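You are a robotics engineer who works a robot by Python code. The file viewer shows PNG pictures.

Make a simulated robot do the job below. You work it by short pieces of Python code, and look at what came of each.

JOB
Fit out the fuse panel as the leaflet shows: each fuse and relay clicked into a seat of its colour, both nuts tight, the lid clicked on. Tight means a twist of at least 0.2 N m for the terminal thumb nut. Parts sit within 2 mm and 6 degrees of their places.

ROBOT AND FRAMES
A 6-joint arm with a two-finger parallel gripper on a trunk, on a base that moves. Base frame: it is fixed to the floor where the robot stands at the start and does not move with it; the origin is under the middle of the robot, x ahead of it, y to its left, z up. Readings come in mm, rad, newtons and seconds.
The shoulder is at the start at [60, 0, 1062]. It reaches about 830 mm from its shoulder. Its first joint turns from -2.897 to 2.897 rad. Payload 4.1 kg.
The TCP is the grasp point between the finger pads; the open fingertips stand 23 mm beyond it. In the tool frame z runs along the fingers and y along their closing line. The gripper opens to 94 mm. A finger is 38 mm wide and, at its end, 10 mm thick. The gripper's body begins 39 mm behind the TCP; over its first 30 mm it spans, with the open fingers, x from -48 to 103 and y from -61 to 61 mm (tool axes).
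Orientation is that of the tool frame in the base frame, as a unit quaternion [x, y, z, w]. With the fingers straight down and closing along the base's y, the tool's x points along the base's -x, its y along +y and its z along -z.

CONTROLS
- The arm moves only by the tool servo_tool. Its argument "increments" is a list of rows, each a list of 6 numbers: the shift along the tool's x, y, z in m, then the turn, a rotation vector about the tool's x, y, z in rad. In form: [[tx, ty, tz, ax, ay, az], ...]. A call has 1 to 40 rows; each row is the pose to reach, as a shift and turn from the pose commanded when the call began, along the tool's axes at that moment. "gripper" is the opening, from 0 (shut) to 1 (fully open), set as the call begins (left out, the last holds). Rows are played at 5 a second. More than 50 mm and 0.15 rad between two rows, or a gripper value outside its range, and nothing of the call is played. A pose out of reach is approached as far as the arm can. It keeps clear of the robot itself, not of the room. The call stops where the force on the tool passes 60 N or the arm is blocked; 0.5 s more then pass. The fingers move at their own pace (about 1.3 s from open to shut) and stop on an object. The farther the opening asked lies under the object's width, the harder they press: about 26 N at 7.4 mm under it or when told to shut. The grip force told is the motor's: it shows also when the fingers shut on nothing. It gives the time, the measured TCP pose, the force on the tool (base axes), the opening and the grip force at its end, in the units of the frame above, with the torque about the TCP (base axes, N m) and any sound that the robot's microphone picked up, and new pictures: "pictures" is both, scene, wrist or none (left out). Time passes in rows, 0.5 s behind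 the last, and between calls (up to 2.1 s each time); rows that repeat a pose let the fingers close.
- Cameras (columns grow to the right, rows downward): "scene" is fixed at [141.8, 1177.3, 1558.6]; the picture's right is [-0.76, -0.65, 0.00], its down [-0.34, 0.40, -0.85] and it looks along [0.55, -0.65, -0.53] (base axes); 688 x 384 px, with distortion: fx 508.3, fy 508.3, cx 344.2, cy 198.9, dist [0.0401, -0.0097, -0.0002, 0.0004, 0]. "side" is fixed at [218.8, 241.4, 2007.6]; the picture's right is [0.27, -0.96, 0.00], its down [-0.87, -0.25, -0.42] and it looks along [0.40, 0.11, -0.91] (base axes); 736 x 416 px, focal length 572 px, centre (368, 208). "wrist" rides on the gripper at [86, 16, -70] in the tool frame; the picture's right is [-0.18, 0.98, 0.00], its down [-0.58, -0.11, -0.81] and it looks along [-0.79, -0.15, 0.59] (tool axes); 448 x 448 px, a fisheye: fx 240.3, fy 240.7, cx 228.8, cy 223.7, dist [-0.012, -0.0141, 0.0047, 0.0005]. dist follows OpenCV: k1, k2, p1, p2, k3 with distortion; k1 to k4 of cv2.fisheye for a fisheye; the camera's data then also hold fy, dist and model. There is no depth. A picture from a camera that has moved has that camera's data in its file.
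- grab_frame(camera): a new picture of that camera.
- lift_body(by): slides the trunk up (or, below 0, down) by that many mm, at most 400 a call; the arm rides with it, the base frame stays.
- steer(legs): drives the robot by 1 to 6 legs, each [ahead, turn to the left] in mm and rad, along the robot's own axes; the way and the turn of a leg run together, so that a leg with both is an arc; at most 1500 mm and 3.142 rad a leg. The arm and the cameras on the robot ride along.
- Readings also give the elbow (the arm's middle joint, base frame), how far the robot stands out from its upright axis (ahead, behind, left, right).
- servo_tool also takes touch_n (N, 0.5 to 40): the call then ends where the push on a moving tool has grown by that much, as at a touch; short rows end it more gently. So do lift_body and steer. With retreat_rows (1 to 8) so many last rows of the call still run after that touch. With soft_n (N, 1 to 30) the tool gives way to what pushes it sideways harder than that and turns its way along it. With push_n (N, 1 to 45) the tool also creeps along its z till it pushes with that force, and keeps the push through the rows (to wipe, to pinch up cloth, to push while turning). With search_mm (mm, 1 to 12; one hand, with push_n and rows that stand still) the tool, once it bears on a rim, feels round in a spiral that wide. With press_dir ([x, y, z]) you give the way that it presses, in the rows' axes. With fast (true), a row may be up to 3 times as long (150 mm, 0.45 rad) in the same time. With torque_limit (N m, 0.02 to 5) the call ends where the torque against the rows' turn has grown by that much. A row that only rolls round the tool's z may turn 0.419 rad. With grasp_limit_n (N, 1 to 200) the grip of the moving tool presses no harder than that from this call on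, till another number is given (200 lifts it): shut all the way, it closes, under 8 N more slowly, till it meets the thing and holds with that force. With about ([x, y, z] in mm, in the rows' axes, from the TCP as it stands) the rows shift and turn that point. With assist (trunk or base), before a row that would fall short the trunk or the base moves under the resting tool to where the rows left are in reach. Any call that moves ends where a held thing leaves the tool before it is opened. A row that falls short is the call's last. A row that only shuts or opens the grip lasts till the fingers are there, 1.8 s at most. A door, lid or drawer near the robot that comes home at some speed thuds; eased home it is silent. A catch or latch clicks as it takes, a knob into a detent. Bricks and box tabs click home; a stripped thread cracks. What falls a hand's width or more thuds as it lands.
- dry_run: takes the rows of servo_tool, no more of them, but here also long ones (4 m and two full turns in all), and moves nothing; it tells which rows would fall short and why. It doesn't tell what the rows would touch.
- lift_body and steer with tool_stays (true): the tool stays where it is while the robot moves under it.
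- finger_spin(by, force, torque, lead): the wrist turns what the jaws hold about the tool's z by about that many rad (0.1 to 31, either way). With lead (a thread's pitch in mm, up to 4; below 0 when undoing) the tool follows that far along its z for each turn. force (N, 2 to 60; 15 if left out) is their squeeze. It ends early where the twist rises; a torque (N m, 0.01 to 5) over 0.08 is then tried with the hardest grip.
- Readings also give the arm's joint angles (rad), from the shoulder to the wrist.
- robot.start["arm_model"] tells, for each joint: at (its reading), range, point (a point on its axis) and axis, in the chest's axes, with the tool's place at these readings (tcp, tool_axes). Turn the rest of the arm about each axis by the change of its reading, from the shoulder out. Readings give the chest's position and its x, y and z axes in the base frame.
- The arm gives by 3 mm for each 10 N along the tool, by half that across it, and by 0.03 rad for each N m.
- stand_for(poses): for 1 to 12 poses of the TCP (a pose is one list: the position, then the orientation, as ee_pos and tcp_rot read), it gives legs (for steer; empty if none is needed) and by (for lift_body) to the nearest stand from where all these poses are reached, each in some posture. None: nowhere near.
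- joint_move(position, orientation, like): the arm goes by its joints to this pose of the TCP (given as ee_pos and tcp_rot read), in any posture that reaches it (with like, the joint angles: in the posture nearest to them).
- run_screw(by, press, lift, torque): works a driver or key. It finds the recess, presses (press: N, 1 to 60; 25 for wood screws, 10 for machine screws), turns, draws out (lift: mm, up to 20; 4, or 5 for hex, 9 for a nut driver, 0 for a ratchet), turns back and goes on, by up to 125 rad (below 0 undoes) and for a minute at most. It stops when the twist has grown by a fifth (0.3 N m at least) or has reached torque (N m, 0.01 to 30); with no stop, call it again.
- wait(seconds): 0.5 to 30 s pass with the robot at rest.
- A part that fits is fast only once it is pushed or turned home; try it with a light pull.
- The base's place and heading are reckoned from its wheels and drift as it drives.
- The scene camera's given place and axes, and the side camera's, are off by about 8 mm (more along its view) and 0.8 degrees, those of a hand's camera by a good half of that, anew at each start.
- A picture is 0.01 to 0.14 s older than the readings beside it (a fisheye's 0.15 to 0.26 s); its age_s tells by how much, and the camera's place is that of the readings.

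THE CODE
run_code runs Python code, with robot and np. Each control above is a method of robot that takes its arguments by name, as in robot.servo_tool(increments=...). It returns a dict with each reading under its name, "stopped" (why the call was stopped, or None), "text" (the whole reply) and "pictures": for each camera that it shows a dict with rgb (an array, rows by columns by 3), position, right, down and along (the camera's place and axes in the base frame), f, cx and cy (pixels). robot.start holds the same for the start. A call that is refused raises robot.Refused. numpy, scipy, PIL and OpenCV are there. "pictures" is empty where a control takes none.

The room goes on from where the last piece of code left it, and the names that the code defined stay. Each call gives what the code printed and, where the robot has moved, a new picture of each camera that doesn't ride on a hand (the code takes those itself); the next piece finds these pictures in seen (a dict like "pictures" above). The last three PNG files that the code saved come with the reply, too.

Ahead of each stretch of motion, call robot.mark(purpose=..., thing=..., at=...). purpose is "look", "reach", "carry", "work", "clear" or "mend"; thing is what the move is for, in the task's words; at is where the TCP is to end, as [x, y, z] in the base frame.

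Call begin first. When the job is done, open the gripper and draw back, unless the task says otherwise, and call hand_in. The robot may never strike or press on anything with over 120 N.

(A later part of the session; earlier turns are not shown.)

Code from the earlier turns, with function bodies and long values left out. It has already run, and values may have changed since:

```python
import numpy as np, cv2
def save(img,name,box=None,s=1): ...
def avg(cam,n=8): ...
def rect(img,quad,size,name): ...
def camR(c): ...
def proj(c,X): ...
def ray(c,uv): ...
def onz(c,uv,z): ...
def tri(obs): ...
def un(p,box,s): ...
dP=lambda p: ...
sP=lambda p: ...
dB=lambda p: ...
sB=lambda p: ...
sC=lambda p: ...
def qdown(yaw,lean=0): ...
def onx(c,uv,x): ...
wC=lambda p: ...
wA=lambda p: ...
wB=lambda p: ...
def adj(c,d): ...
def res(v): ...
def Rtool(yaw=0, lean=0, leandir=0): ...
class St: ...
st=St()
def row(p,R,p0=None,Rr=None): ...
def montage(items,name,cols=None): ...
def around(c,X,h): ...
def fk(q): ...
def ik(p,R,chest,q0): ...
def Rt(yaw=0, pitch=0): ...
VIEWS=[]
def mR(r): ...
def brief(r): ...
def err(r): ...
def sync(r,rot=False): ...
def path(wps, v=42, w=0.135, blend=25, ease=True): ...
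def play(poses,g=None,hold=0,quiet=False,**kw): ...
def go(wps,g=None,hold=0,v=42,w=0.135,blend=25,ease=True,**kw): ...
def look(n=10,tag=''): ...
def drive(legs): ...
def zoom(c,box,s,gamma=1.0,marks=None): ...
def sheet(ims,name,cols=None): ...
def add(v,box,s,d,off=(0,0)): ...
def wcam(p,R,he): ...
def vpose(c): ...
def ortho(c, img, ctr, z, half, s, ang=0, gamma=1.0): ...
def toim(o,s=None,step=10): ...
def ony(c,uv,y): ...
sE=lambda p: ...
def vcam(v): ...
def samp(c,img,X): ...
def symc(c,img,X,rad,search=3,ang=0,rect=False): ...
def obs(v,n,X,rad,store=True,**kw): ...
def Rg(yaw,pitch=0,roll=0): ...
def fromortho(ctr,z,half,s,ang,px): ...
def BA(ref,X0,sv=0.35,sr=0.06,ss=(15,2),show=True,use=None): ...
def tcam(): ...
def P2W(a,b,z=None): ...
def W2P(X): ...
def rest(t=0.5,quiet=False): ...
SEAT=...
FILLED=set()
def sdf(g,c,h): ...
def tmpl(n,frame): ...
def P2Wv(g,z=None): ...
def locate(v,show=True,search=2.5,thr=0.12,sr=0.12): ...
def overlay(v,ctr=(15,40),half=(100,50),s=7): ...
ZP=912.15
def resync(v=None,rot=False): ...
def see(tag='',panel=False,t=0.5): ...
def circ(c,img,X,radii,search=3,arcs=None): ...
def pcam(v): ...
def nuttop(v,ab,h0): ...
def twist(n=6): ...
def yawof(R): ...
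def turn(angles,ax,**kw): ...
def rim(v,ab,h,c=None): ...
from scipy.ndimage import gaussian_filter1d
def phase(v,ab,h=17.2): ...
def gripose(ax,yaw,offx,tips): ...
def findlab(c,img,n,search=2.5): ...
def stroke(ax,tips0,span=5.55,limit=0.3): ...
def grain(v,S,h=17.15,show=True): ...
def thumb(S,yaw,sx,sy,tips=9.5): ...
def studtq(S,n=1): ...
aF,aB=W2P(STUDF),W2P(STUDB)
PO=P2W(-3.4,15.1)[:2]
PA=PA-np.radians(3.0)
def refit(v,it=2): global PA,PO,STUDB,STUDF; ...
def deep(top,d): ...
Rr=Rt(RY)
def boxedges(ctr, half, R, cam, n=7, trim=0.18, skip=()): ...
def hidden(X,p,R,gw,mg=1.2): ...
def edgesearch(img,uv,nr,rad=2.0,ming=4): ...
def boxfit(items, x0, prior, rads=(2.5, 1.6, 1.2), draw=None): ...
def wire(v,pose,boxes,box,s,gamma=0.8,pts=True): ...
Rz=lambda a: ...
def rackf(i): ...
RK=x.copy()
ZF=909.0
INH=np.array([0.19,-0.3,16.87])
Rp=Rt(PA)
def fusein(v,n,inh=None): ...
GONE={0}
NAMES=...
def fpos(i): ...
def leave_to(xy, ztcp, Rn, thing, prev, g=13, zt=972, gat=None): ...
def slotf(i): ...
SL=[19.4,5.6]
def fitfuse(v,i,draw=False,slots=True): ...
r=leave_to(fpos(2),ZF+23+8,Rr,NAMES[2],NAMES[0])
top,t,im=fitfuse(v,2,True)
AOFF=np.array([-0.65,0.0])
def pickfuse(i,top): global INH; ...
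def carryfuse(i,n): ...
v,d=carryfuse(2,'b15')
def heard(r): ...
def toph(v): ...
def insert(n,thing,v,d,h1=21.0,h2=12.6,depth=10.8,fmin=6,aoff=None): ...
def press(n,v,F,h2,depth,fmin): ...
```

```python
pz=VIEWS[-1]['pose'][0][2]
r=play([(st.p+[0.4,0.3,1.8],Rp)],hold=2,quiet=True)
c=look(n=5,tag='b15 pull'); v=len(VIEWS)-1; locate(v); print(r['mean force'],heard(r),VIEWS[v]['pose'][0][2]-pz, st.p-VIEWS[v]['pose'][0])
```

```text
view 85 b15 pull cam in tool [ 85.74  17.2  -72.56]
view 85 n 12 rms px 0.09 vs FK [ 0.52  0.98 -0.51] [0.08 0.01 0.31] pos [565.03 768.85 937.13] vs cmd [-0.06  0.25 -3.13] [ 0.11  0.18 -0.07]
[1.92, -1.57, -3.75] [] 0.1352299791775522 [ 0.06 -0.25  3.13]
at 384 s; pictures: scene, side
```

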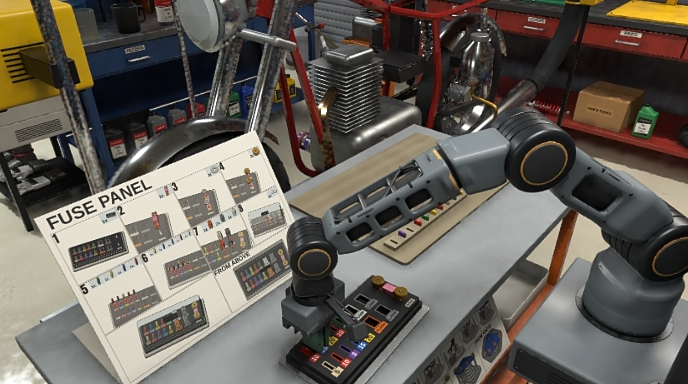

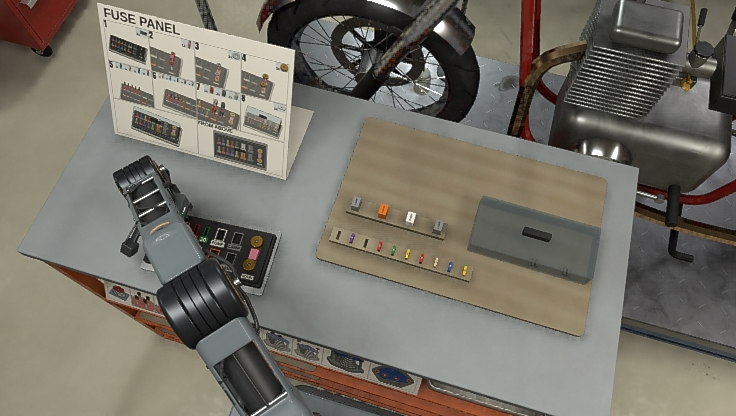

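```python
FILLED.add('b15'); st.p=VIEWS[-1]['pose'][0]+[-0.55,-0.55,1.3]
PO=PO-[0.55,0.55]; STUDF,STUDB=P2W(*aF,ZP+17.2),P2W(*aB,ZP+17.2)
VOK=len(VIEWS)   # label poses of earlier views are in the older panel frame
def fetch(i,prev):
    r=leave_to(fpos(i),ZF+23+8,Rr,NAMES[i],prev); assert not r['stopped'] and not heard(r),r['text']
    v=see('F%d hover'%i); top,t,im=fitfuse(v,i,True); im.save('a.png')
    assert abs(t[0])<3.5 and abs(t[1])<3.5
    pickfuse(i,top)
def carryfuse(i,n):
    seat=P2W(*(np.array(SEAT[n])+AOFF+[INH[0],0.3]))
    robot.mark(purpose='carry',thing=NAMES[i],at=[float(seat[0]),float(seat[1]),ZP+26])
    p0=st.p.copy(); ps=[(p0+[0,0,d],st.R) for d in (2,7,15)]
    st.p=ps[-1][0].copy(); hov=np.r_[seat[:2],ZP+INH[2]+29]; u=(hov-p0)[:2]; u/=np.linalg.norm(u)
    ps+=path([(np.r_[p0[:2]+u*4,965],st.R),(np.r_[p0[:2]+u*70,982],Rp),(np.r_[hov[:2]-u*70,984],Rp),(np.r_[hov[:2]-u*3,975],Rp),(hov,Rp)],v=42,blend=16); st.p=p0
    r=play(ps,quiet=True); assert not r['stopped'] and not heard(r) and r['grip_width']>3.4,r['text']
    r=play([(hov-[0,0,z],Rp) for z in (2.5,5,7.2)],touch_n=4,quiet=True); assert not r['stopped'],r['text']
    v=see(n+' near',True); return v,fusein(v,n)-AOFF
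def insert(n,thing,v,d,h2=12.6,hp=2.6,aoff=None,hs=9):
    aoff=AOFF if aoff is None else aoff; R2=Rz(PA)[:2,:2]
    if abs(d).max()>2.2: print('too far off'); return False
    resync(); p0=st.p.copy(); q=p0[:2]-R2@d*0.9; z2=ZP+INH[2]+h2
    robot.mark(purpose='work',thing=thing,at=[float(q[0]),float(q[1]),float(ZP+INH[2]+hs)])
    zs=np.r_[p0[2]-0.6,np.linspace(p0[2]-1.8,z2,5)]
    r=play([(np.r_[q,z],Rp) for z in zs],touch_n=7,quiet=True); print('enter',r['stopped'],r['wrist_force'],heard(r))
    v=see(n+' in',True); d=fusein(v,n)-aoff; F=np.array(st.last['mean force']); print('F',F)
    if toph(v)>h2+3.2: print('not in'); return False
    if r['stopped']: resync(); st.p[2]-=0.45*max(F[2],0)
    return press(n,F,hp)
def press(n,F,hp,pull=2.0):
    p0=st.p.copy(); dd=p0[2]-(ZP+INH[2]+hp); lat=np.clip(F[:2]*0.3,-1.2,1.2)
    r=play([(p0+np.r_[lat,-z*dd],Rp) for z in (0.24,0.48,0.72,0.9,1.0)],hold=2,quiet=True); hd=heard(r)
    c=look(n=5,tag=n+' pressed'); v=len(VIEWS)-1; locate(v,show=False); fusein(v,n); print('press',r['mean force'],hd,r['stopped'])
    if not hd: return False
    pz=VIEWS[v]['pose'][0][2]
    r=play([(np.r_[st.p[:2],pz-2],Rp),(np.r_[st.p[:2],pz+pull],Rp)],hold=2,quiet=True)
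    c=look(n=5,tag=n+' pull'); v=len(VIEWS)-1; locate(v,show=False); up=VIEWS[v]['pose'][0][2]-pz; print('pull',r['mean force'],heard(r),'rose',round(up,2))
    ok=up<0.9 and r['mean force'][2]<-1.2
    if ok: FILLED.add(n)
    return ok
def seated(v,n,L=18.4,W=4.8,h=9):
    ps=VIEWS[v]['pose']
    def fn(x):
        return np.r_[P2W(SEAT[n][0]+x[0],SEAT[n][1]+x[1])[:2],ZP+x[2]/2],np.array([L,W,x[2]])/2,Rz(PA)
    x=boxfit([(v,ps,fn,((0,-1,-1),(0,1,-1),(1,-1,-1),(1,1,-1)))],[-0.2,0,h],np.array([.2,.3,2]),rads=(2,1.4,1.1)); print(n,'seated',x,round(boxfit.rms,2),boxfit.n); return fn(x)
fetch(5,NAMES[2])
v,d=carryfuse(5,'b20')
B=[seated(v,n) for n in ('b10',)]
wire(v,VIEWS[v]['pose'],B,(160,80,360,220),5.5).save('b.png')
```

```text
view 86 F5 hover cam in tool [ 84.44  16.08 -71.13]
FK [636.2  289.03 939.68] vs cmd [-2.5   1.29 -0.32] [ 0.08  0.01 -0.19] ee [-3.4   0.76 -1.1 ] F [0.41, 0.17, -0.23]
fuse 5 top [639.11 288.1  908.87] own off [-0.09  0.25] z [908.87 898.79] rms 0.42 372 in tool [-2.95 -0.9  30.81]
view 87 straddle 5 cam in tool [ 86.04  16.14 -70.64]
FK [639.74 286.61 925.06] vs cmd [ 0.62 -1.79 -0.71] [ 0.12  0.01 -0.29] ee [ 0.48 -2.7  -0.07] F [-0.12, 0.05, 0.01]
fuse 5 top [638.85 287.41 908.42] own off [-0.14 -0.02] z [908.42 898.43] rms 0.42 365 in tool [ 0.9   0.75 16.65]
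grip 4.1 25.7 [0.06, 0.56, 0.27]
view 88 b20 near cam in tool [ 85.89  14.96 -70.28]
view 88 n 12 rms px 0.08 vs FK [ 0.28 -0.27 -0.67] [0.07 0.04 0.19] pos [569.5  746.85 952.58] vs cmd [2.2  0.38 1.98] [0.39 0.09 0.1 ]
fuse vs seat [1.53 0.46] TCP h 40.43 top h 23.78 tips 17.43 rot [0.39 0.09 0.1 ]
b10 seated [-0.17 -0.02  9.1 ] 0.5 30
at 397 s; pictures: scene, side, a.png, b.png
```

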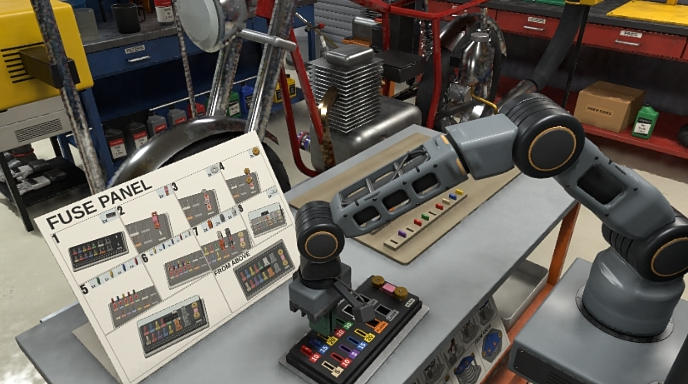

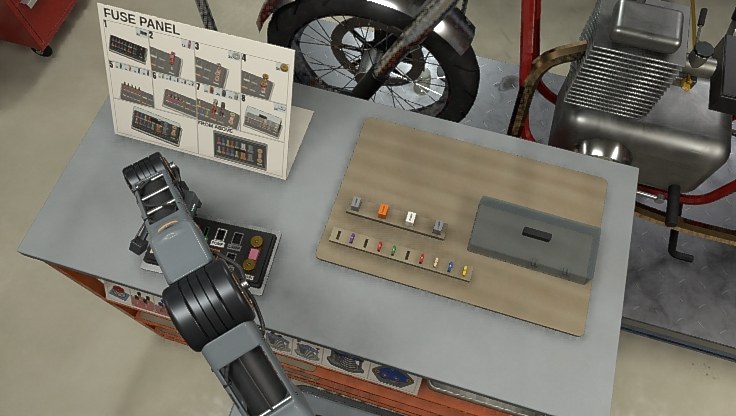

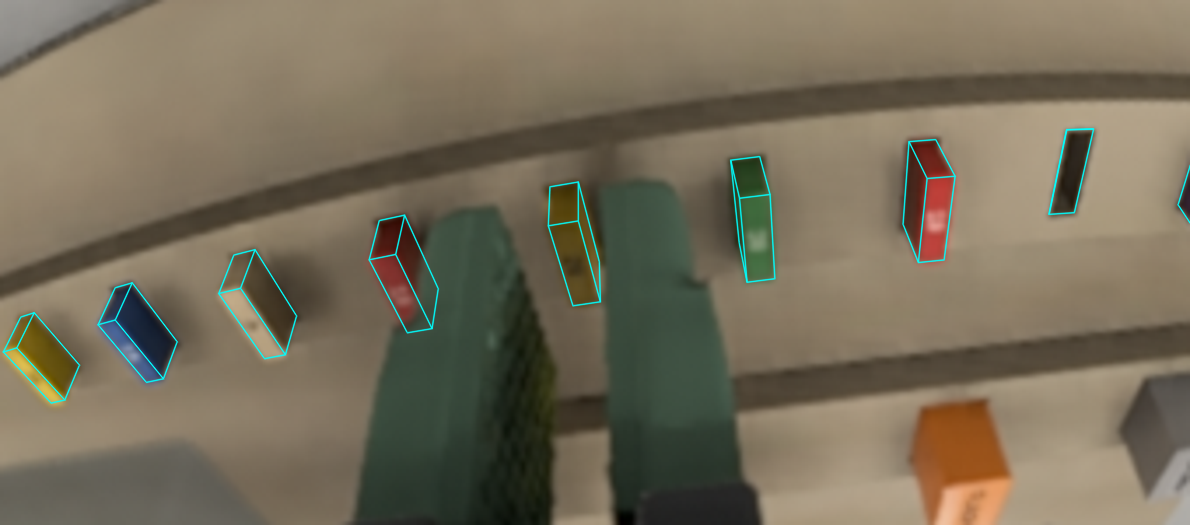

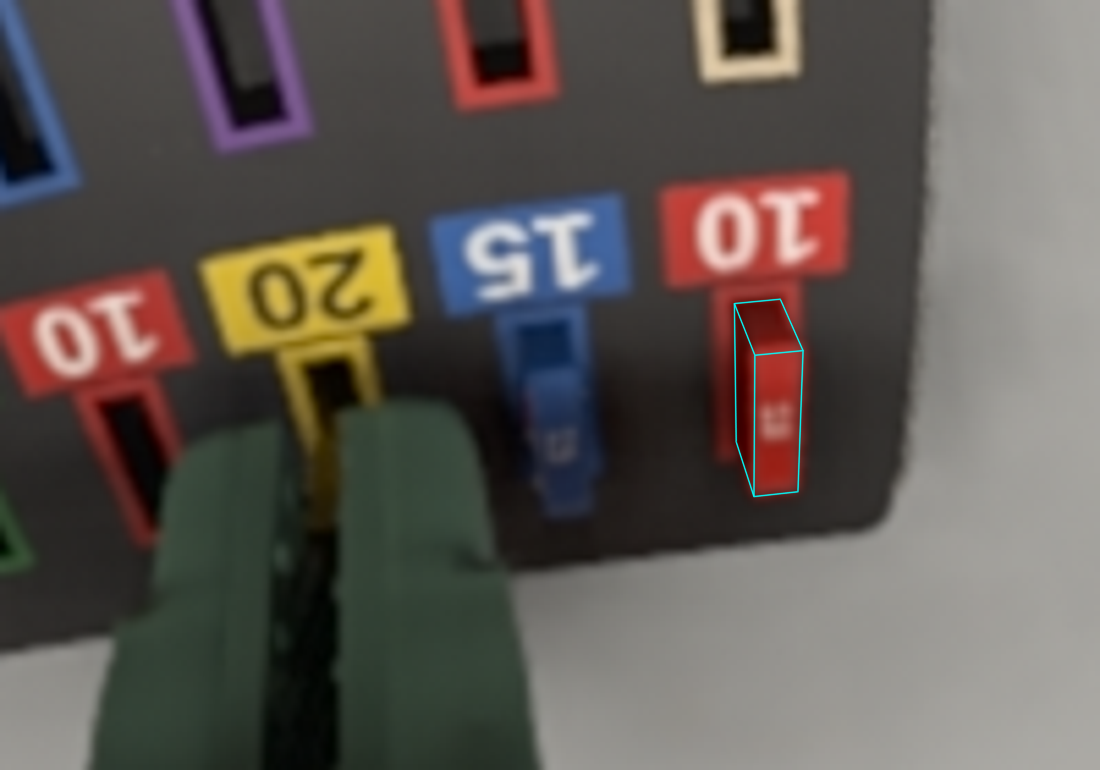

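```python
print(insert('b20',NAMES[5],v,d))
```

```text
enter None [-0.2, -1.4, 4.3] []
view 89 b20 in cam in tool [ 86.17  16.48 -70.94]
view 89 n 12 rms px 0.07 vs FK [ 0.14 -0.76 -0.02] [ 0.09 -0.01  0.22] pos [567.62 746.04 942.52] vs cmd [ 0.06 -0.29  1.12] [0.41 0.04 0.12]
fuse vs seat [-0.36 -0.24] TCP h 30.37 top h 13.72 tips 7.37 rot [0.41 0.04 0.12]
F [-0.01 -1.51  4.75]
view 90 b20 pressed cam in tool [ 84.87  15.8  -70.06]
fuse vs seat [-0.38 -0.16] TCP h 24.71 top h 8.06 tips 1.71 rot [ 0.51 -0.06  0.11]
press [-0.16, -1.71, 12.38] ['heard: snap'] None
view 91 b20 pull cam in tool [ 86.92  15.38 -69.77]
pull [1.72, -1.27, -0.95] [] rose 0.1
False
at 402 s; pictures: scene, side
```

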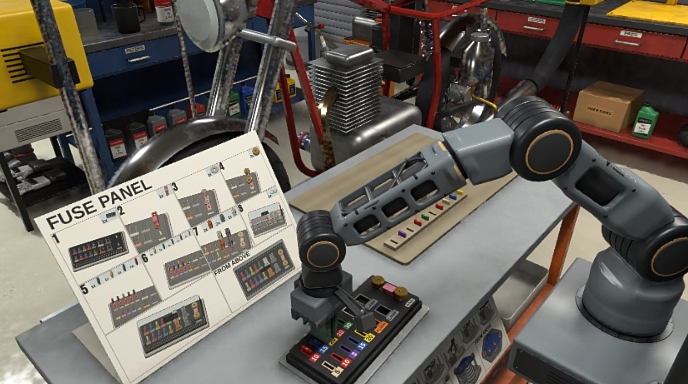

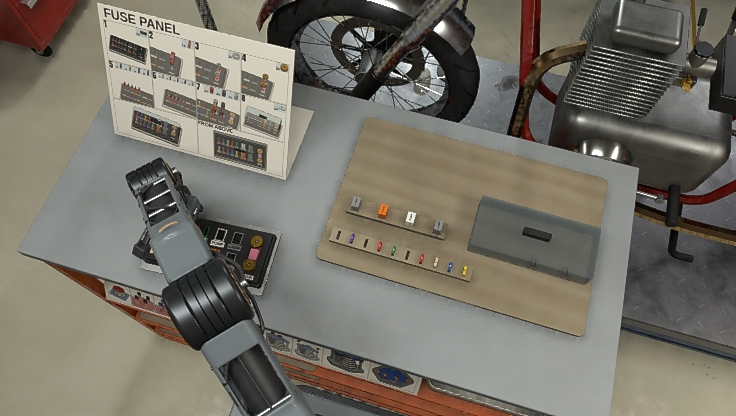

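```python
def tug(n,F,pz,want=3.6):
    up=0.56*(F+want); p0=st.p.copy()
    r=play([(p0+[0,0,up*k],Rp) for k in ((0.55,1) if up>3 else (1,))],hold=2,quiet=True)
    c=look(n=5,tag=n+' pull'); v=len(VIEWS)-1; locate(v,show=False); p=VIEWS[v]['pose'][0]; F=np.array(r['mean force']); print('pull',F,heard(r),'rose',round(p[2]-pz,2))
    ok=p[2]-pz<0.9 and F[2]<-1.5 and not heard(r)
    if ok: FILLED.add(n); st.p=p-0.4*F
    return ok
def press(n,F,hp):
    p0=st.p.copy(); dd=p0[2]-(ZP+INH[2]+hp); lat=np.clip(F[:2]*0.3,-1.2,1.2)
    r=play([(p0+np.r_[lat,-z*dd],Rp) for z in (0.24,0.48,0.72,0.9,1.0)],hold=2,quiet=True); hd=heard(r)
    c=look(n=5,tag=n+' pressed'); v=len(VIEWS)-1; locate(v,show=False); fusein(v,n); print('press',r['mean force'],hd,r['stopped'])
    if not hd: return False
    return tug(n,r['mean force'][2],VIEWS[v]['pose'][0][2])
ok=tug('b20',-0.95,VIEWS[90]['pose'][0][2]); assert ok
def pickfuse(i,top):
    global INH
    # the lag left by the fast approach fades on the way down: correct only part of it
    p=vpose(VIEWS[-1])[0]; st.p=0.55*p+0.45*st.p; tg=top+Rr@[0,0.3,0]+[0,0,17.2]
    play([(np.r_[st.p[:2]+0.6*(tg[:2]-st.p[:2]),st.p[2]-3],Rr),(np.r_[tg[:2],tg[2]+5.5],Rr),(np.r_[tg[:2],tg[2]+1.5],Rr),(tg,Rr)],hold=1,quiet=True)
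    v=see('straddle %d'%i); top,t=fitfuse(v,i)
    assert abs(t[0])<2 and abs(t[1]+0.3)<1.4 and 15.5<t[2]<18.7, t
    st.p=0.6*vpose(VIEWS[v])[0]+0.4*st.p; r=play([(st.p,st.R)],g=0,quiet=True); print('grip',r['grip_width'],r['gripper_force'],r['mean force'])
    assert 3.5<r['grip_width']<5.2
    INH=np.array([t[0],-0.3,t[2]]); GONE.add(i)
AOFF=np.array([-0.55,0.0])
fetch(3,NAMES[5])
v,d=carryfuse(3,'b10b')
zoom(VIEWS[v],(100,60,400,240),3.5,0.8).save('b.png')
print(insert('b10b',NAMES[3],v,d))
```

```text
view 92 b20 pull cam in tool [ 86.96  15.42 -69.67]
pull [ 0.73 -1.05 -4.19] [] rose 0.31
view 93 F3 hover cam in tool [ 85.5   17.36 -70.19]
FK [639.05 346.64 941.28] vs cmd [-1.02 -1.08  1.28] [0.37 0.09 0.16] ee [-2.37 -2.52  1.2 ] F [0.02, 0.19, -0.22]
fuse 3 top [640.54 347.95 908.93] own off [-0.3   0.05] z [908.93 899.16] rms 0.37 264 in tool [-1.53  1.13 32.35]
view 94 straddle 3 cam in tool [ 85.77  16.14 -69.3 ]
FK [639.05 348.34 925.8 ] vs cmd [-1.5   0.09 -0.34] [0.35 0.15 0.15] ee [-2.15 -0.35 -0.03] F [-0.31, 0.18, -0.01]
fuse 3 top [640.01 347.98 908.68] own off [-0.42  0.2 ] z [908.68 898.84] rms 0.39 269 in tool [-1.01 -0.44 17.11]
grip 3.9 26.1 [0.18, 0.2, -0.19]
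view 95 b10b near cam in tool [ 84.27  16.24 -70.37]
view 95 n 12 rms px 0.1 vs FK [0.51 0.27 0.41] [ 0.15 -0.03  0.22] pos [567.91 725.35 951.9 ] vs cmd [1.2  0.94 0.84] [ 0.14  0.17 -0.22]
fuse vs seat [0.61 0.95] TCP h 39.75 top h 22.64 tips 16.75 rot [ 0.14  0.17 -0.22]
enter None [-0.4, 1.8, 3.7] []
view 96 b10b in cam in tool [ 85.6   16.07 -69.44]
view 96 n 12 rms px 0.09 vs FK [ 0.43 -0.51 -0.11] [ 0.07 -0.04  0.16] pos [566.6  724.09 943.55] vs cmd [-0.31 -0.35  1.69] [ 0.45  0.07 -0.18]
fuse vs seat [-0.7  -0.08] TCP h 31.4 top h 14.29 tips 8.4 rot [ 0.45  0.07 -0.18]
F [0.1  2.46 3.09]
view 97 b10b pressed cam in tool [ 86.37  15.77 -71.25]
fuse vs seat [-0.69 -0.05] TCP h 24.91 top h 7.8 tips 1.91 rot [ 0.34 -0.06 -0.21]
press [-1.44, -0.73, 13.01] ['heard: snap'] None
view 98 b10b pull cam in tool [ 85.47  16.41 -69.16]
pull [ 0.75  0.41 -5.88] [] rose 0.85
True
at 419 s; pictures: scene, side, a.png, b.png
```

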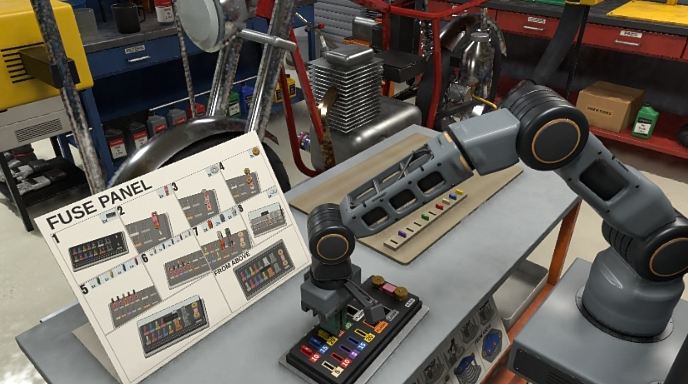

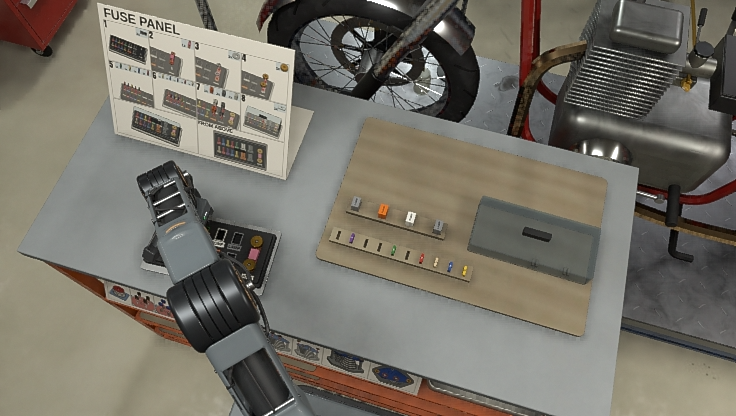

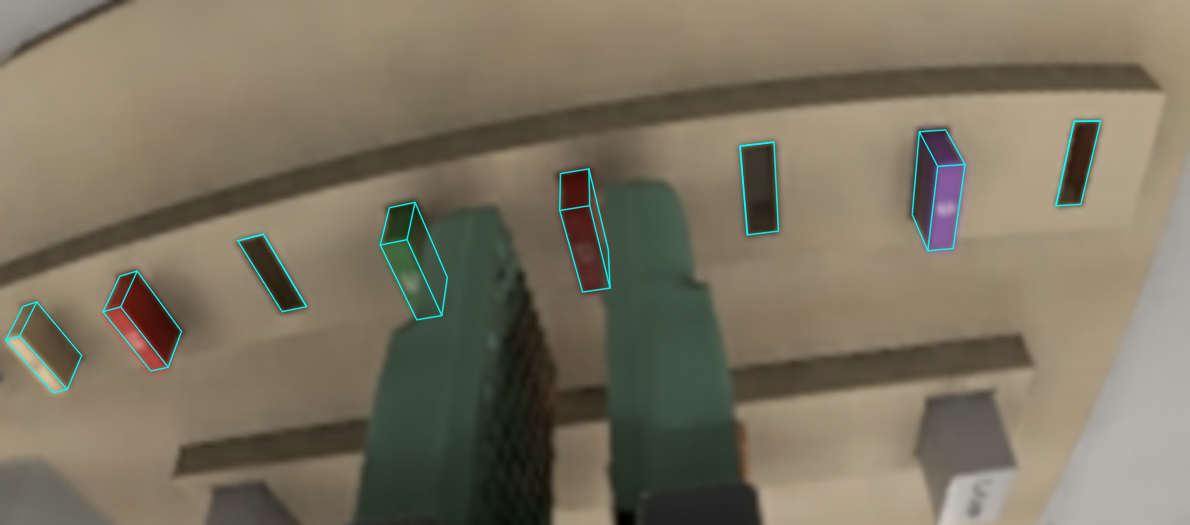

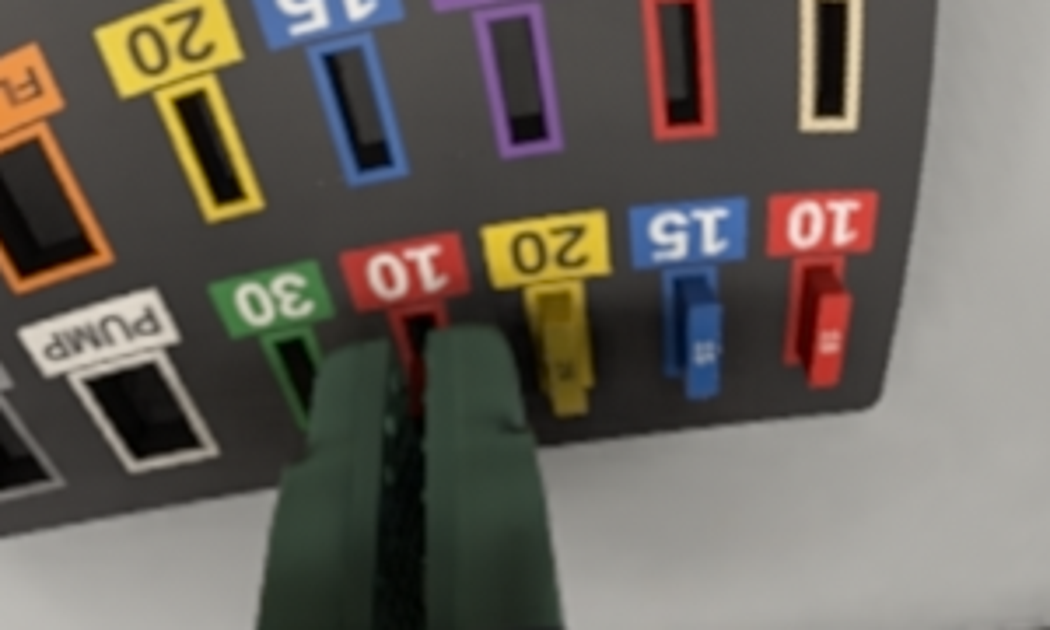

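```python
tug.__defaults__=(2.6,)
fetch(4,NAMES[3])
v,d=carryfuse(4,'b30')
B=[seated(v,n) for n in ('b10','b15','b20','b10b')]
wire(v,VIEWS[v]['pose'],B,(160,80,400,220),4.8).save('b.png')
print(insert('b30',NAMES[4],v,d))
```

```text
view 99 F4 hover cam in tool [ 83.97  15.42 -71.93]
FK [638.5  319.28 939.88] vs cmd [-0.88  1.55 -0.12] [ 0.09  0.19 -0.25] ee [-2.68  1.67 -1.  ] F [-0.2, 0.06, -0.01]
fuse 4 top [640.28 318.14 909.02] own off [-0.11  0.11] z [909.02 899.09] rms 0.35 288 in tool [-1.91 -1.14 30.85]
view 100 straddle 4 cam in tool [ 85.02  15.8  -69.36]
FK [640.13 318.36 926.39] vs cmd [-0.16 -0.08  0.17] [ 0.08  0.14 -0.31] ee [-0.79 -0.94 -0.42] F [0.2, 0.34, -0.07]
fuse 4 top [640.04 317.95 909.16] own off [-0.36  0.12] z [909.16 899.29] rms 0.38 283 in tool [ 0.04 -0.44 17.23]
grip 4.0 25.9 [0.1, 0.0, 0.11]
view 101 b30 near cam in tool [ 84.84  15.6  -70.64]
view 101 n 14 rms px 0.11 vs FK [ 0.43 -0.52 -0.  ] [-0.   -0.03  0.12] pos [570.51 701.85 951.16] vs cmd [ 1.53 -0.65 -0.02] [ 0.24  0.33 -0.  ]
fuse vs seat [ 0.78 -0.6 ] TCP h 39.01 top h 21.78 tips 16.01 rot [ 0.24  0.33 -0.  ]
b10 seated [-0.17 -0.02  8.24] 0.49 35
b15 seated [-0.26  0.12  8.37] 0.49 34
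b20 seated [-0.36 -0.29  8.87] 0.61 36
b10b seated [-0.25 -0.47 10.11] 0.51 31
enter None [0.8, -0.2, 4.3] []
view 102 b30 in cam in tool [ 83.56  16.83 -68.54]
view 102 n 14 rms px 0.11 vs FK [ 0.65 -0.37 -0.08] [ 0.03 -0.08  0.2 ] pos [569.   702.46 943.7 ] vs cmd [-0.28  0.13  1.73] [0.27 0.28 0.01]
fuse vs seat [-0.66  0.1 ] TCP h 31.55 top h 14.33 tips 8.55 rot [0.27 0.28 0.01]
F [ 0.47 -0.26  3.35]
view 103 b30 pressed cam in tool [ 86.15  16.4  -68.37]
fuse vs seat [-0.66  0.02] TCP h 24.98 top h 7.75 tips 1.98 rot [0.33 0.21 0.  ]
press [-0.38, -0.87, 10.88] ['heard: snap'] None
view 104 b30 pull cam in tool [ 86.13  16.3  -68.33]
pull [ 1.22  2.83 -4.98] [] rose 0.5
True
at 436 s; pictures: scene, side, a.png, b.png
```

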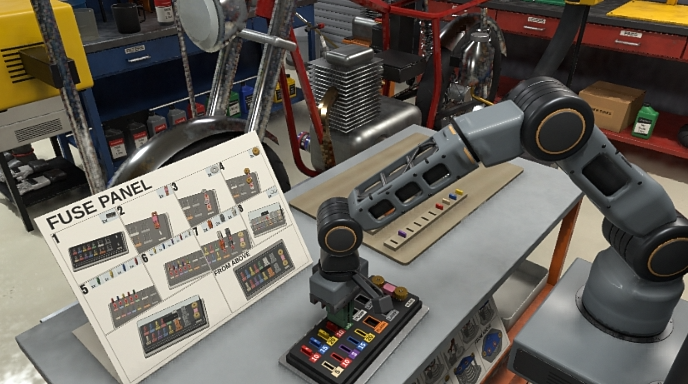

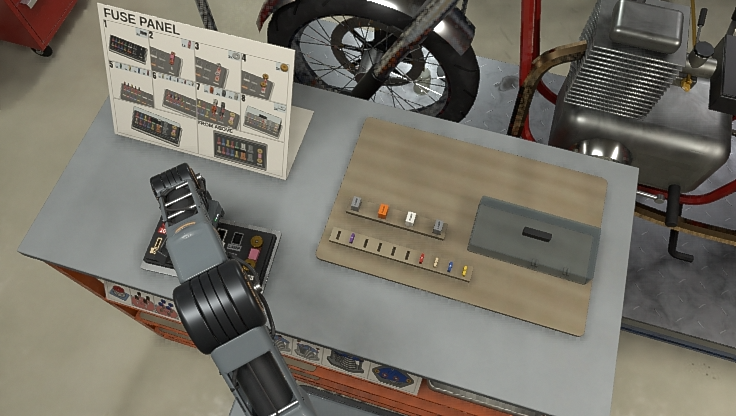

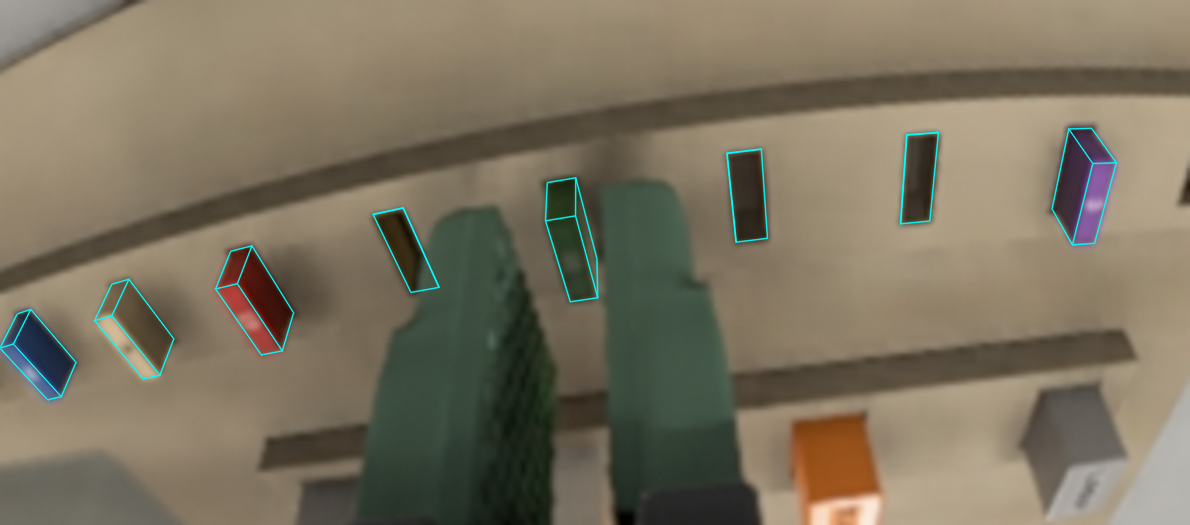

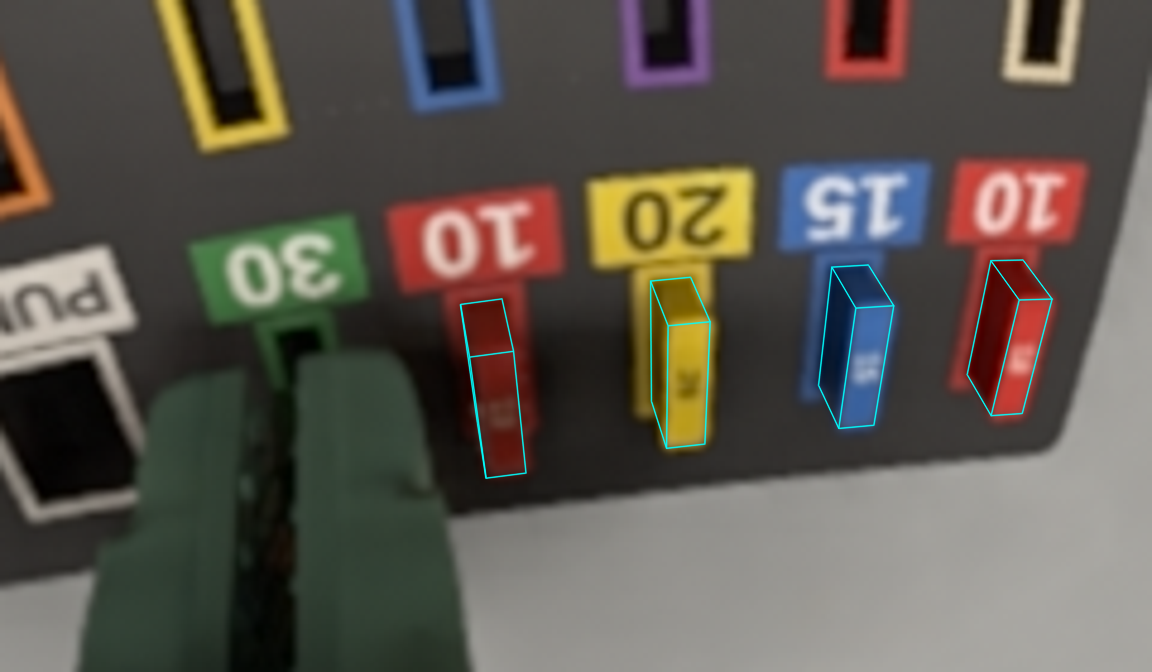

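```python
ims=[]
for v,n in ((81,'b10'),(88,'b15'),(95,'b20'),(101,'b10b')):
    locate(v,show=False); seated(v,n)
    c=pcam(v); a,b=SEAT[n]; img=VIEWS[v]['rgb']
    # profile along the fuse's mid-plane: height of the far top edge and of the front top edge
    hs=np.arange(4,14,0.05); out=[]
    for aa in (a-9.4,a+9.2):
        I=np.mean([samp(c,img,np.array([P2W(aa,b+u,ZP+h) for h in hs])) for u in (-1,0,1)],0); d=np.linalg.norm(np.gradient(gaussian_filter1d(I,4,axis=0),axis=0),axis=1); d=np.clip(d-0.6*d.max(),0,None); out.append(round((d*hs).sum()/d.sum(),2))
    print('   front/far edge heights',out)
    ims.append(toim(ortho(c,img,P2W(a,b),ZP+9,(10,24),12,PA,0.6),12,5))
sheet(ims,'a.png')
```

```text
b10 seated [-0.23 -0.38  8.97] 0.46 29
   front/far edge heights [np.float64(8.46), np.float64(8.7)]
b15 seated [-1.1  -0.35  9.21] 0.59 37
   front/far edge heights [np.float64(7.53), np.float64(8.56)]
b20 seated [-0.25 -0.36  8.88] 0.44 27
   front/far edge heights [np.float64(7.32), np.float64(8.55)]
b10b seated [-0.27 -0.48 10.11] 0.56 33
   front/far edge heights [np.float64(8.61), np.float64(9.83)]
at 436 s; pictures: a.png
```

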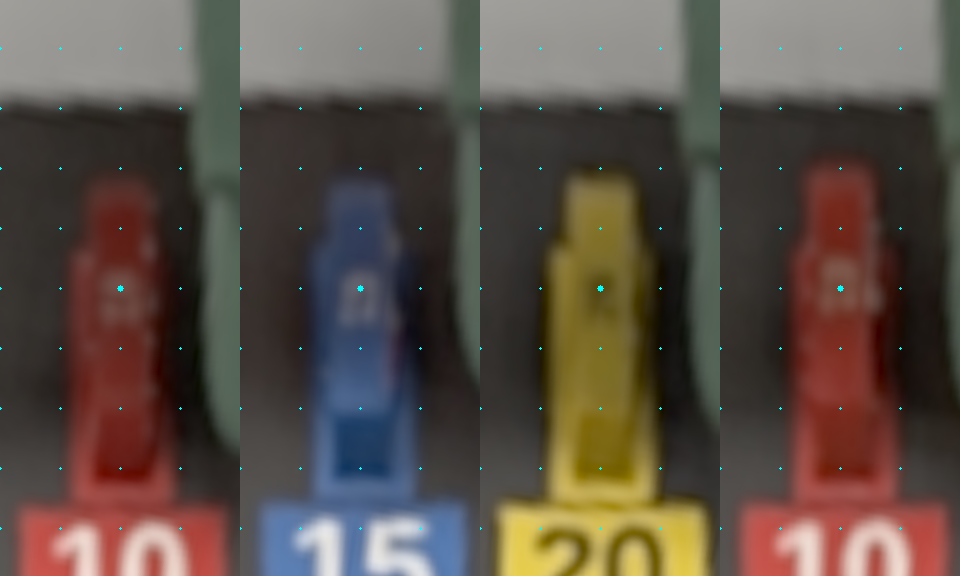

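```python
c=look(n=5,tag='b30 now'); v=len(VIEWS)-1; locate(v,show=False); fusein(v,'b30')
pz=VIEWS[v]['pose'][0][2]
robot.mark(purpose='work',thing=NAMES[4],at=[float(x) for x in VIEWS[v]['pose'][0]])
p0=st.p.copy(); r=play([(p0+[0.2,0.8,-z],Rp) for z in (3,5.5,7.2)],hold=2,quiet=True)
c=look(n=5,tag='b30 repress'); v=len(VIEWS)-1; locate(v,show=False); fusein(v,'b30'); print(r['mean force'],heard(r))
```

```text
view 105 b30 now cam in tool [ 86.13  16.3  -68.33]
fuse vs seat [-0.66 -0.12] TCP h 25.48 top h 8.25 tips 2.48 rot [0.35 0.3  0.02]
view 106 b30 repress cam in tool [ 85.92  16.46 -68.47]
fuse vs seat [-0.65 -0.1 ] TCP h 25.18 top h 7.95 tips 2.18 rot [ 0.31  0.24 -0.01]
[-0.75, -0.94, 8.16] []
at 437 s; pictures: scene, side
```

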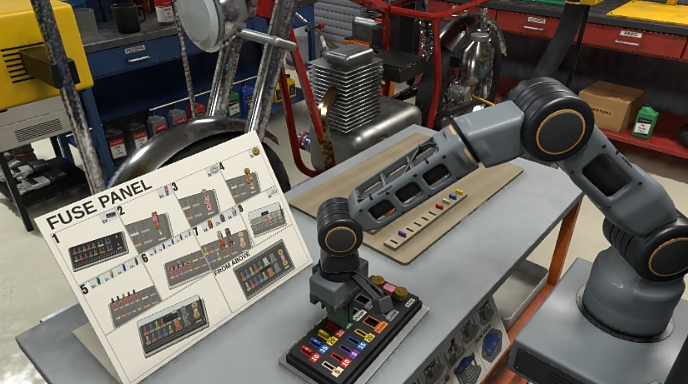

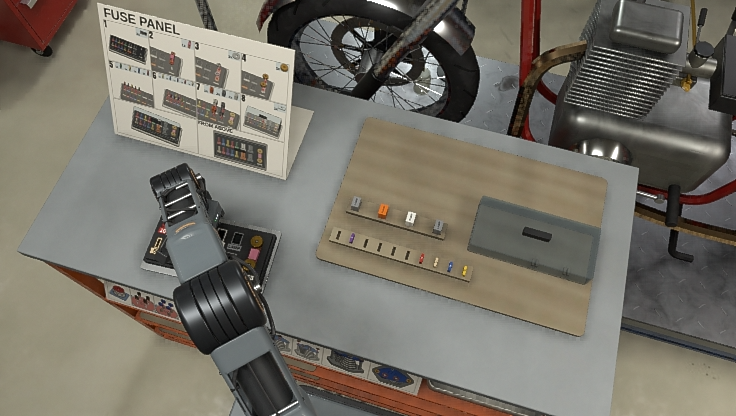

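```python
pa=VIEWS[-1]['pose'][0].copy(); st.p=pa-0.45*np.array([0,0,8.16])
robot.mark(purpose='clear',thing=NAMES[4],at=[float(x) for x in pa+[0,0,12]])
play([(pa,Rp)],g=12,hold=1,quiet=True)
INH=np.array([0,-0.3,17.0]); seat=P2W(*(np.array(SEAT['b10b'])+AOFF+[0,0.3]))
robot.mark(purpose='mend',thing=NAMES[3],at=[float(seat[0]),float(seat[1]),ZP+26.5])
r=play([(pa+[0,0,5],Rp),(pa+[0,0,11.5],Rp),(np.r_[0.7*pa[:2]+0.3*seat[:2],pa[2]+13.5],Rp),(np.r_[0.2*pa[:2]+0.8*seat[:2],pa[2]+13.5],Rp),(np.r_[seat[:2],pa[2]+12],Rp),(np.r_[seat[:2],pa[2]+10.5],Rp)],hold=1,quiet=True)
v=see('b10b rehover',True); d=fusein(v,'b10b')-AOFF
seated(v,'b20'); seated(v,'b30'); seated(v,'b10b')
zoom(VIEWS[v],(130,80,360,230),5,0.7).save('a.png')
```

```text
view 107 b10b rehover cam in tool [ 83.63  16.35 -70.38]
view 107 n 14 rms px 0.1 vs FK [-0.09 -0.05 -0.44] [0.05 0.03 0.24] pos [568.29 725.38 946.15] vs cmd [ 0.57  0.92 -1.67] [0.34 0.22 0.08]
fuse vs seat [-0.04  1.07] TCP h 34.0 top h 17.0 tips 11.0 rot [0.34 0.22 0.08]
b20 seated [-0.21 -0.13  8.9 ] 0.44 17
b30 seated [-0.16  0.37  7.56] 0.31 7
b10b seated [-0.17  0.32  9.42] 0.24 28
at 440 s; pictures: scene, side, a.png
```

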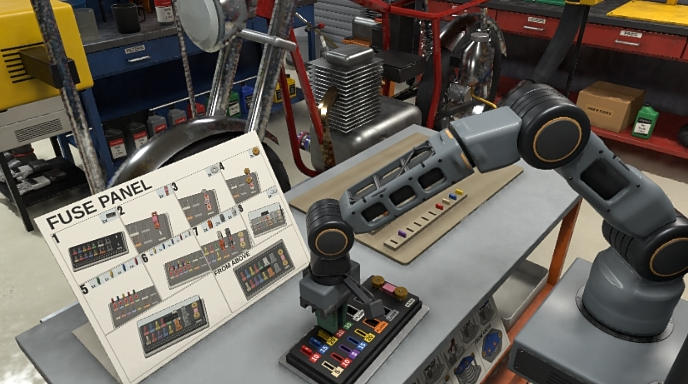

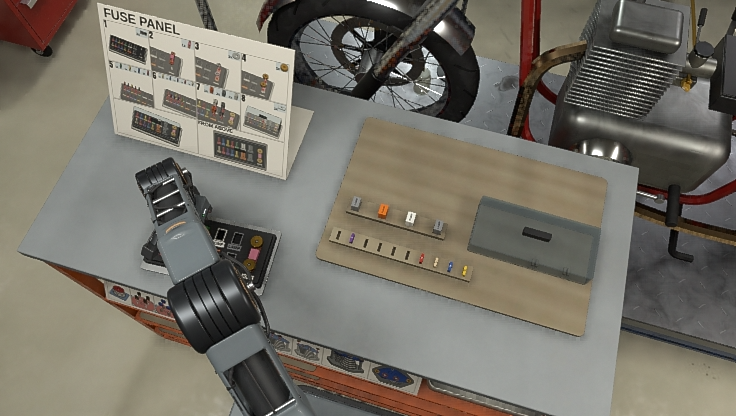

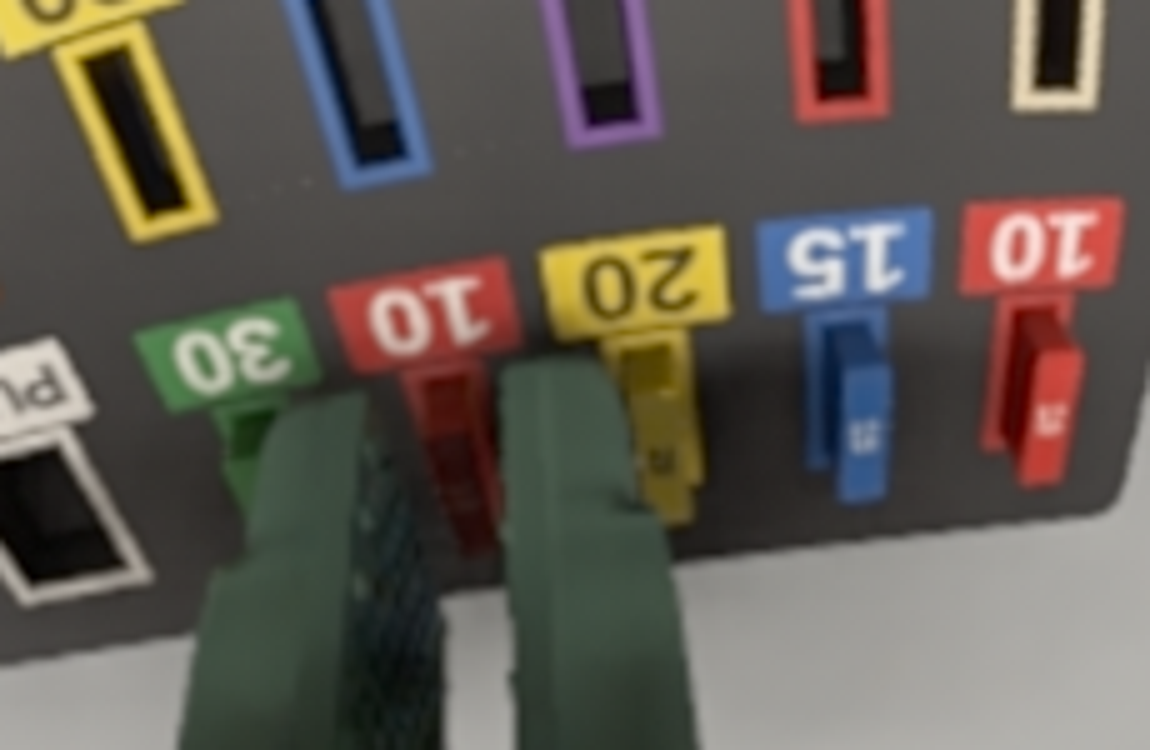

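```python
p=VIEWS[-1]['pose'][0]; st.p=0.7*p+0.3*st.p; q=seat[:2]
r=play([(np.r_[q,ZP+23+z],Rp) for z in (8.6,6.2,4.0)],touch_n=4,quiet=True); print(r['stopped'])
r=play([(st.p,Rp)],g=0,quiet=True); print(r['grip_width'],r['mean force'])
c=look(n=5,tag='b10b regrip'); v=len(VIEWS)-1; locate(v); p=VIEWS[v]['pose'][0]; INH[2]=p[2]-ZP-9.7; fusein(v,'b10b')
F=np.array(r['mean force']); st.p=p-0.4*F; p0=st.p.copy()
r=play([(np.r_[p0[:2]+0.3*F[:2],p[2]-z],Rp) for z in (2.4,4.6,6.2,7.0)],hold=2,quiet=True)
c=look(n=5,tag='b10b repress'); v=len(VIEWS)-1; locate(v,show=False); fusein(v,'b10b'); print(r['mean force'],heard(r))
```

```text
None
4.1 [-0.21, -0.13, 0.04]
view 108 b10b regrip cam in tool [ 85.46  16.6  -69.83]
view 108 n 13 rms px 0.1 vs FK [ 0.3  -0.65 -0.63] [0.05 0.01 0.12] pos [567.01 724.54 939.2 ] vs cmd [-0.71  0.08  0.05] [0.3  0.23 0.06]
fuse vs seat [-1.36  0.28] TCP h 27.05 top h 9.7 tips 4.05 rot [0.3  0.23 0.06]
view 109 b10b repress cam in tool [ 85.8   18.17 -70.23]
fuse vs seat [-1.36  0.21] TCP h 25.49 top h 8.15 tips 2.49 rot [0.39 0.16 0.06]
[-1.38, -1.73, 9.92] []
at 444 s; pictures: scene, side
```

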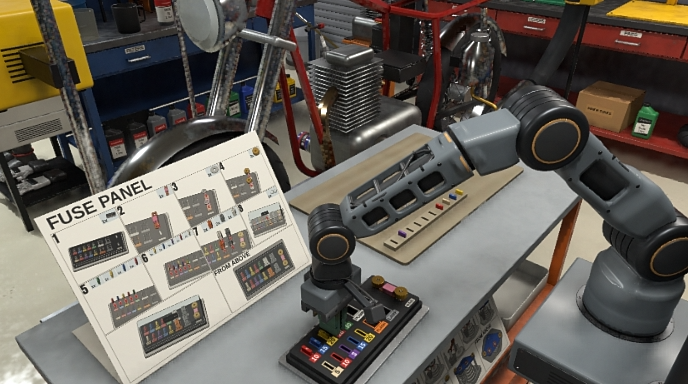

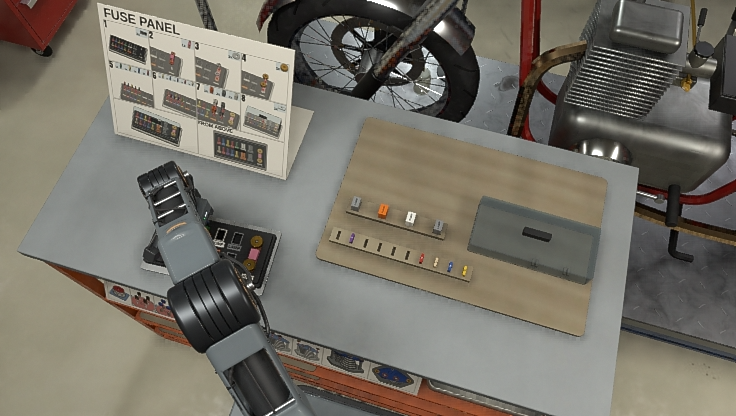

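```python
p=VIEWS[-1]['pose'][0].copy(); INH=np.array([-0.8,-0.3,p[2]-ZP-8.3]); q=p[:2]+[0.1,-0.2]
FILLED.discard('b10b')
r=play([(np.r_[q,p[2]+z],Rp) for z in (-1,3,6,9,11.5,13)],hold=1); 
v=see('b10b out',True); d=fusein(v,'b10b')-AOFF; print(st.last['mean force'],st.last['grip_width'])
zoom(VIEWS[v],(170,120,280,210),10,0.6).save('a.png')
```

```text
time_s: 445.0 | ee_pos: [567.5, 724.9, 952.0] | wrist_force: [-0.4, -0.2, -0.8] | torque: [-0.03, -0.01, -0.01] | grip_width: 4.0 | gripper_force: 25.7 | joint angles: [-0.831, 0.707, 0.0, 1.422, 0.007, 1.012, 0.768] | joints allow a turn about the tool's z of: [2.094, -3.665] | robot x, y, heading: [145.4, 331.2, -0.009] | heard: pop
   err [0.42 0.68 1.36] [ 0.34  0.24 -0.09]
view 110 b10b out cam in tool [ 86.69  16.18 -72.02]
view 110 n 13 rms px 0.08 vs FK [0.   0.4  0.19] [ 0.14 -0.02  0.24] pos [567.57 724.96 950.77] vs cmd [0.49 0.74 0.13] [0.31 0.28 0.07]
fuse vs seat [-0.01  0.67] TCP h 38.62 top h 21.43 tips 15.62 rot [0.31 0.28 0.07]
[0.0, -0.05, 0.41] 4.0
at 446 s; pictures: scene, side, a.png
```

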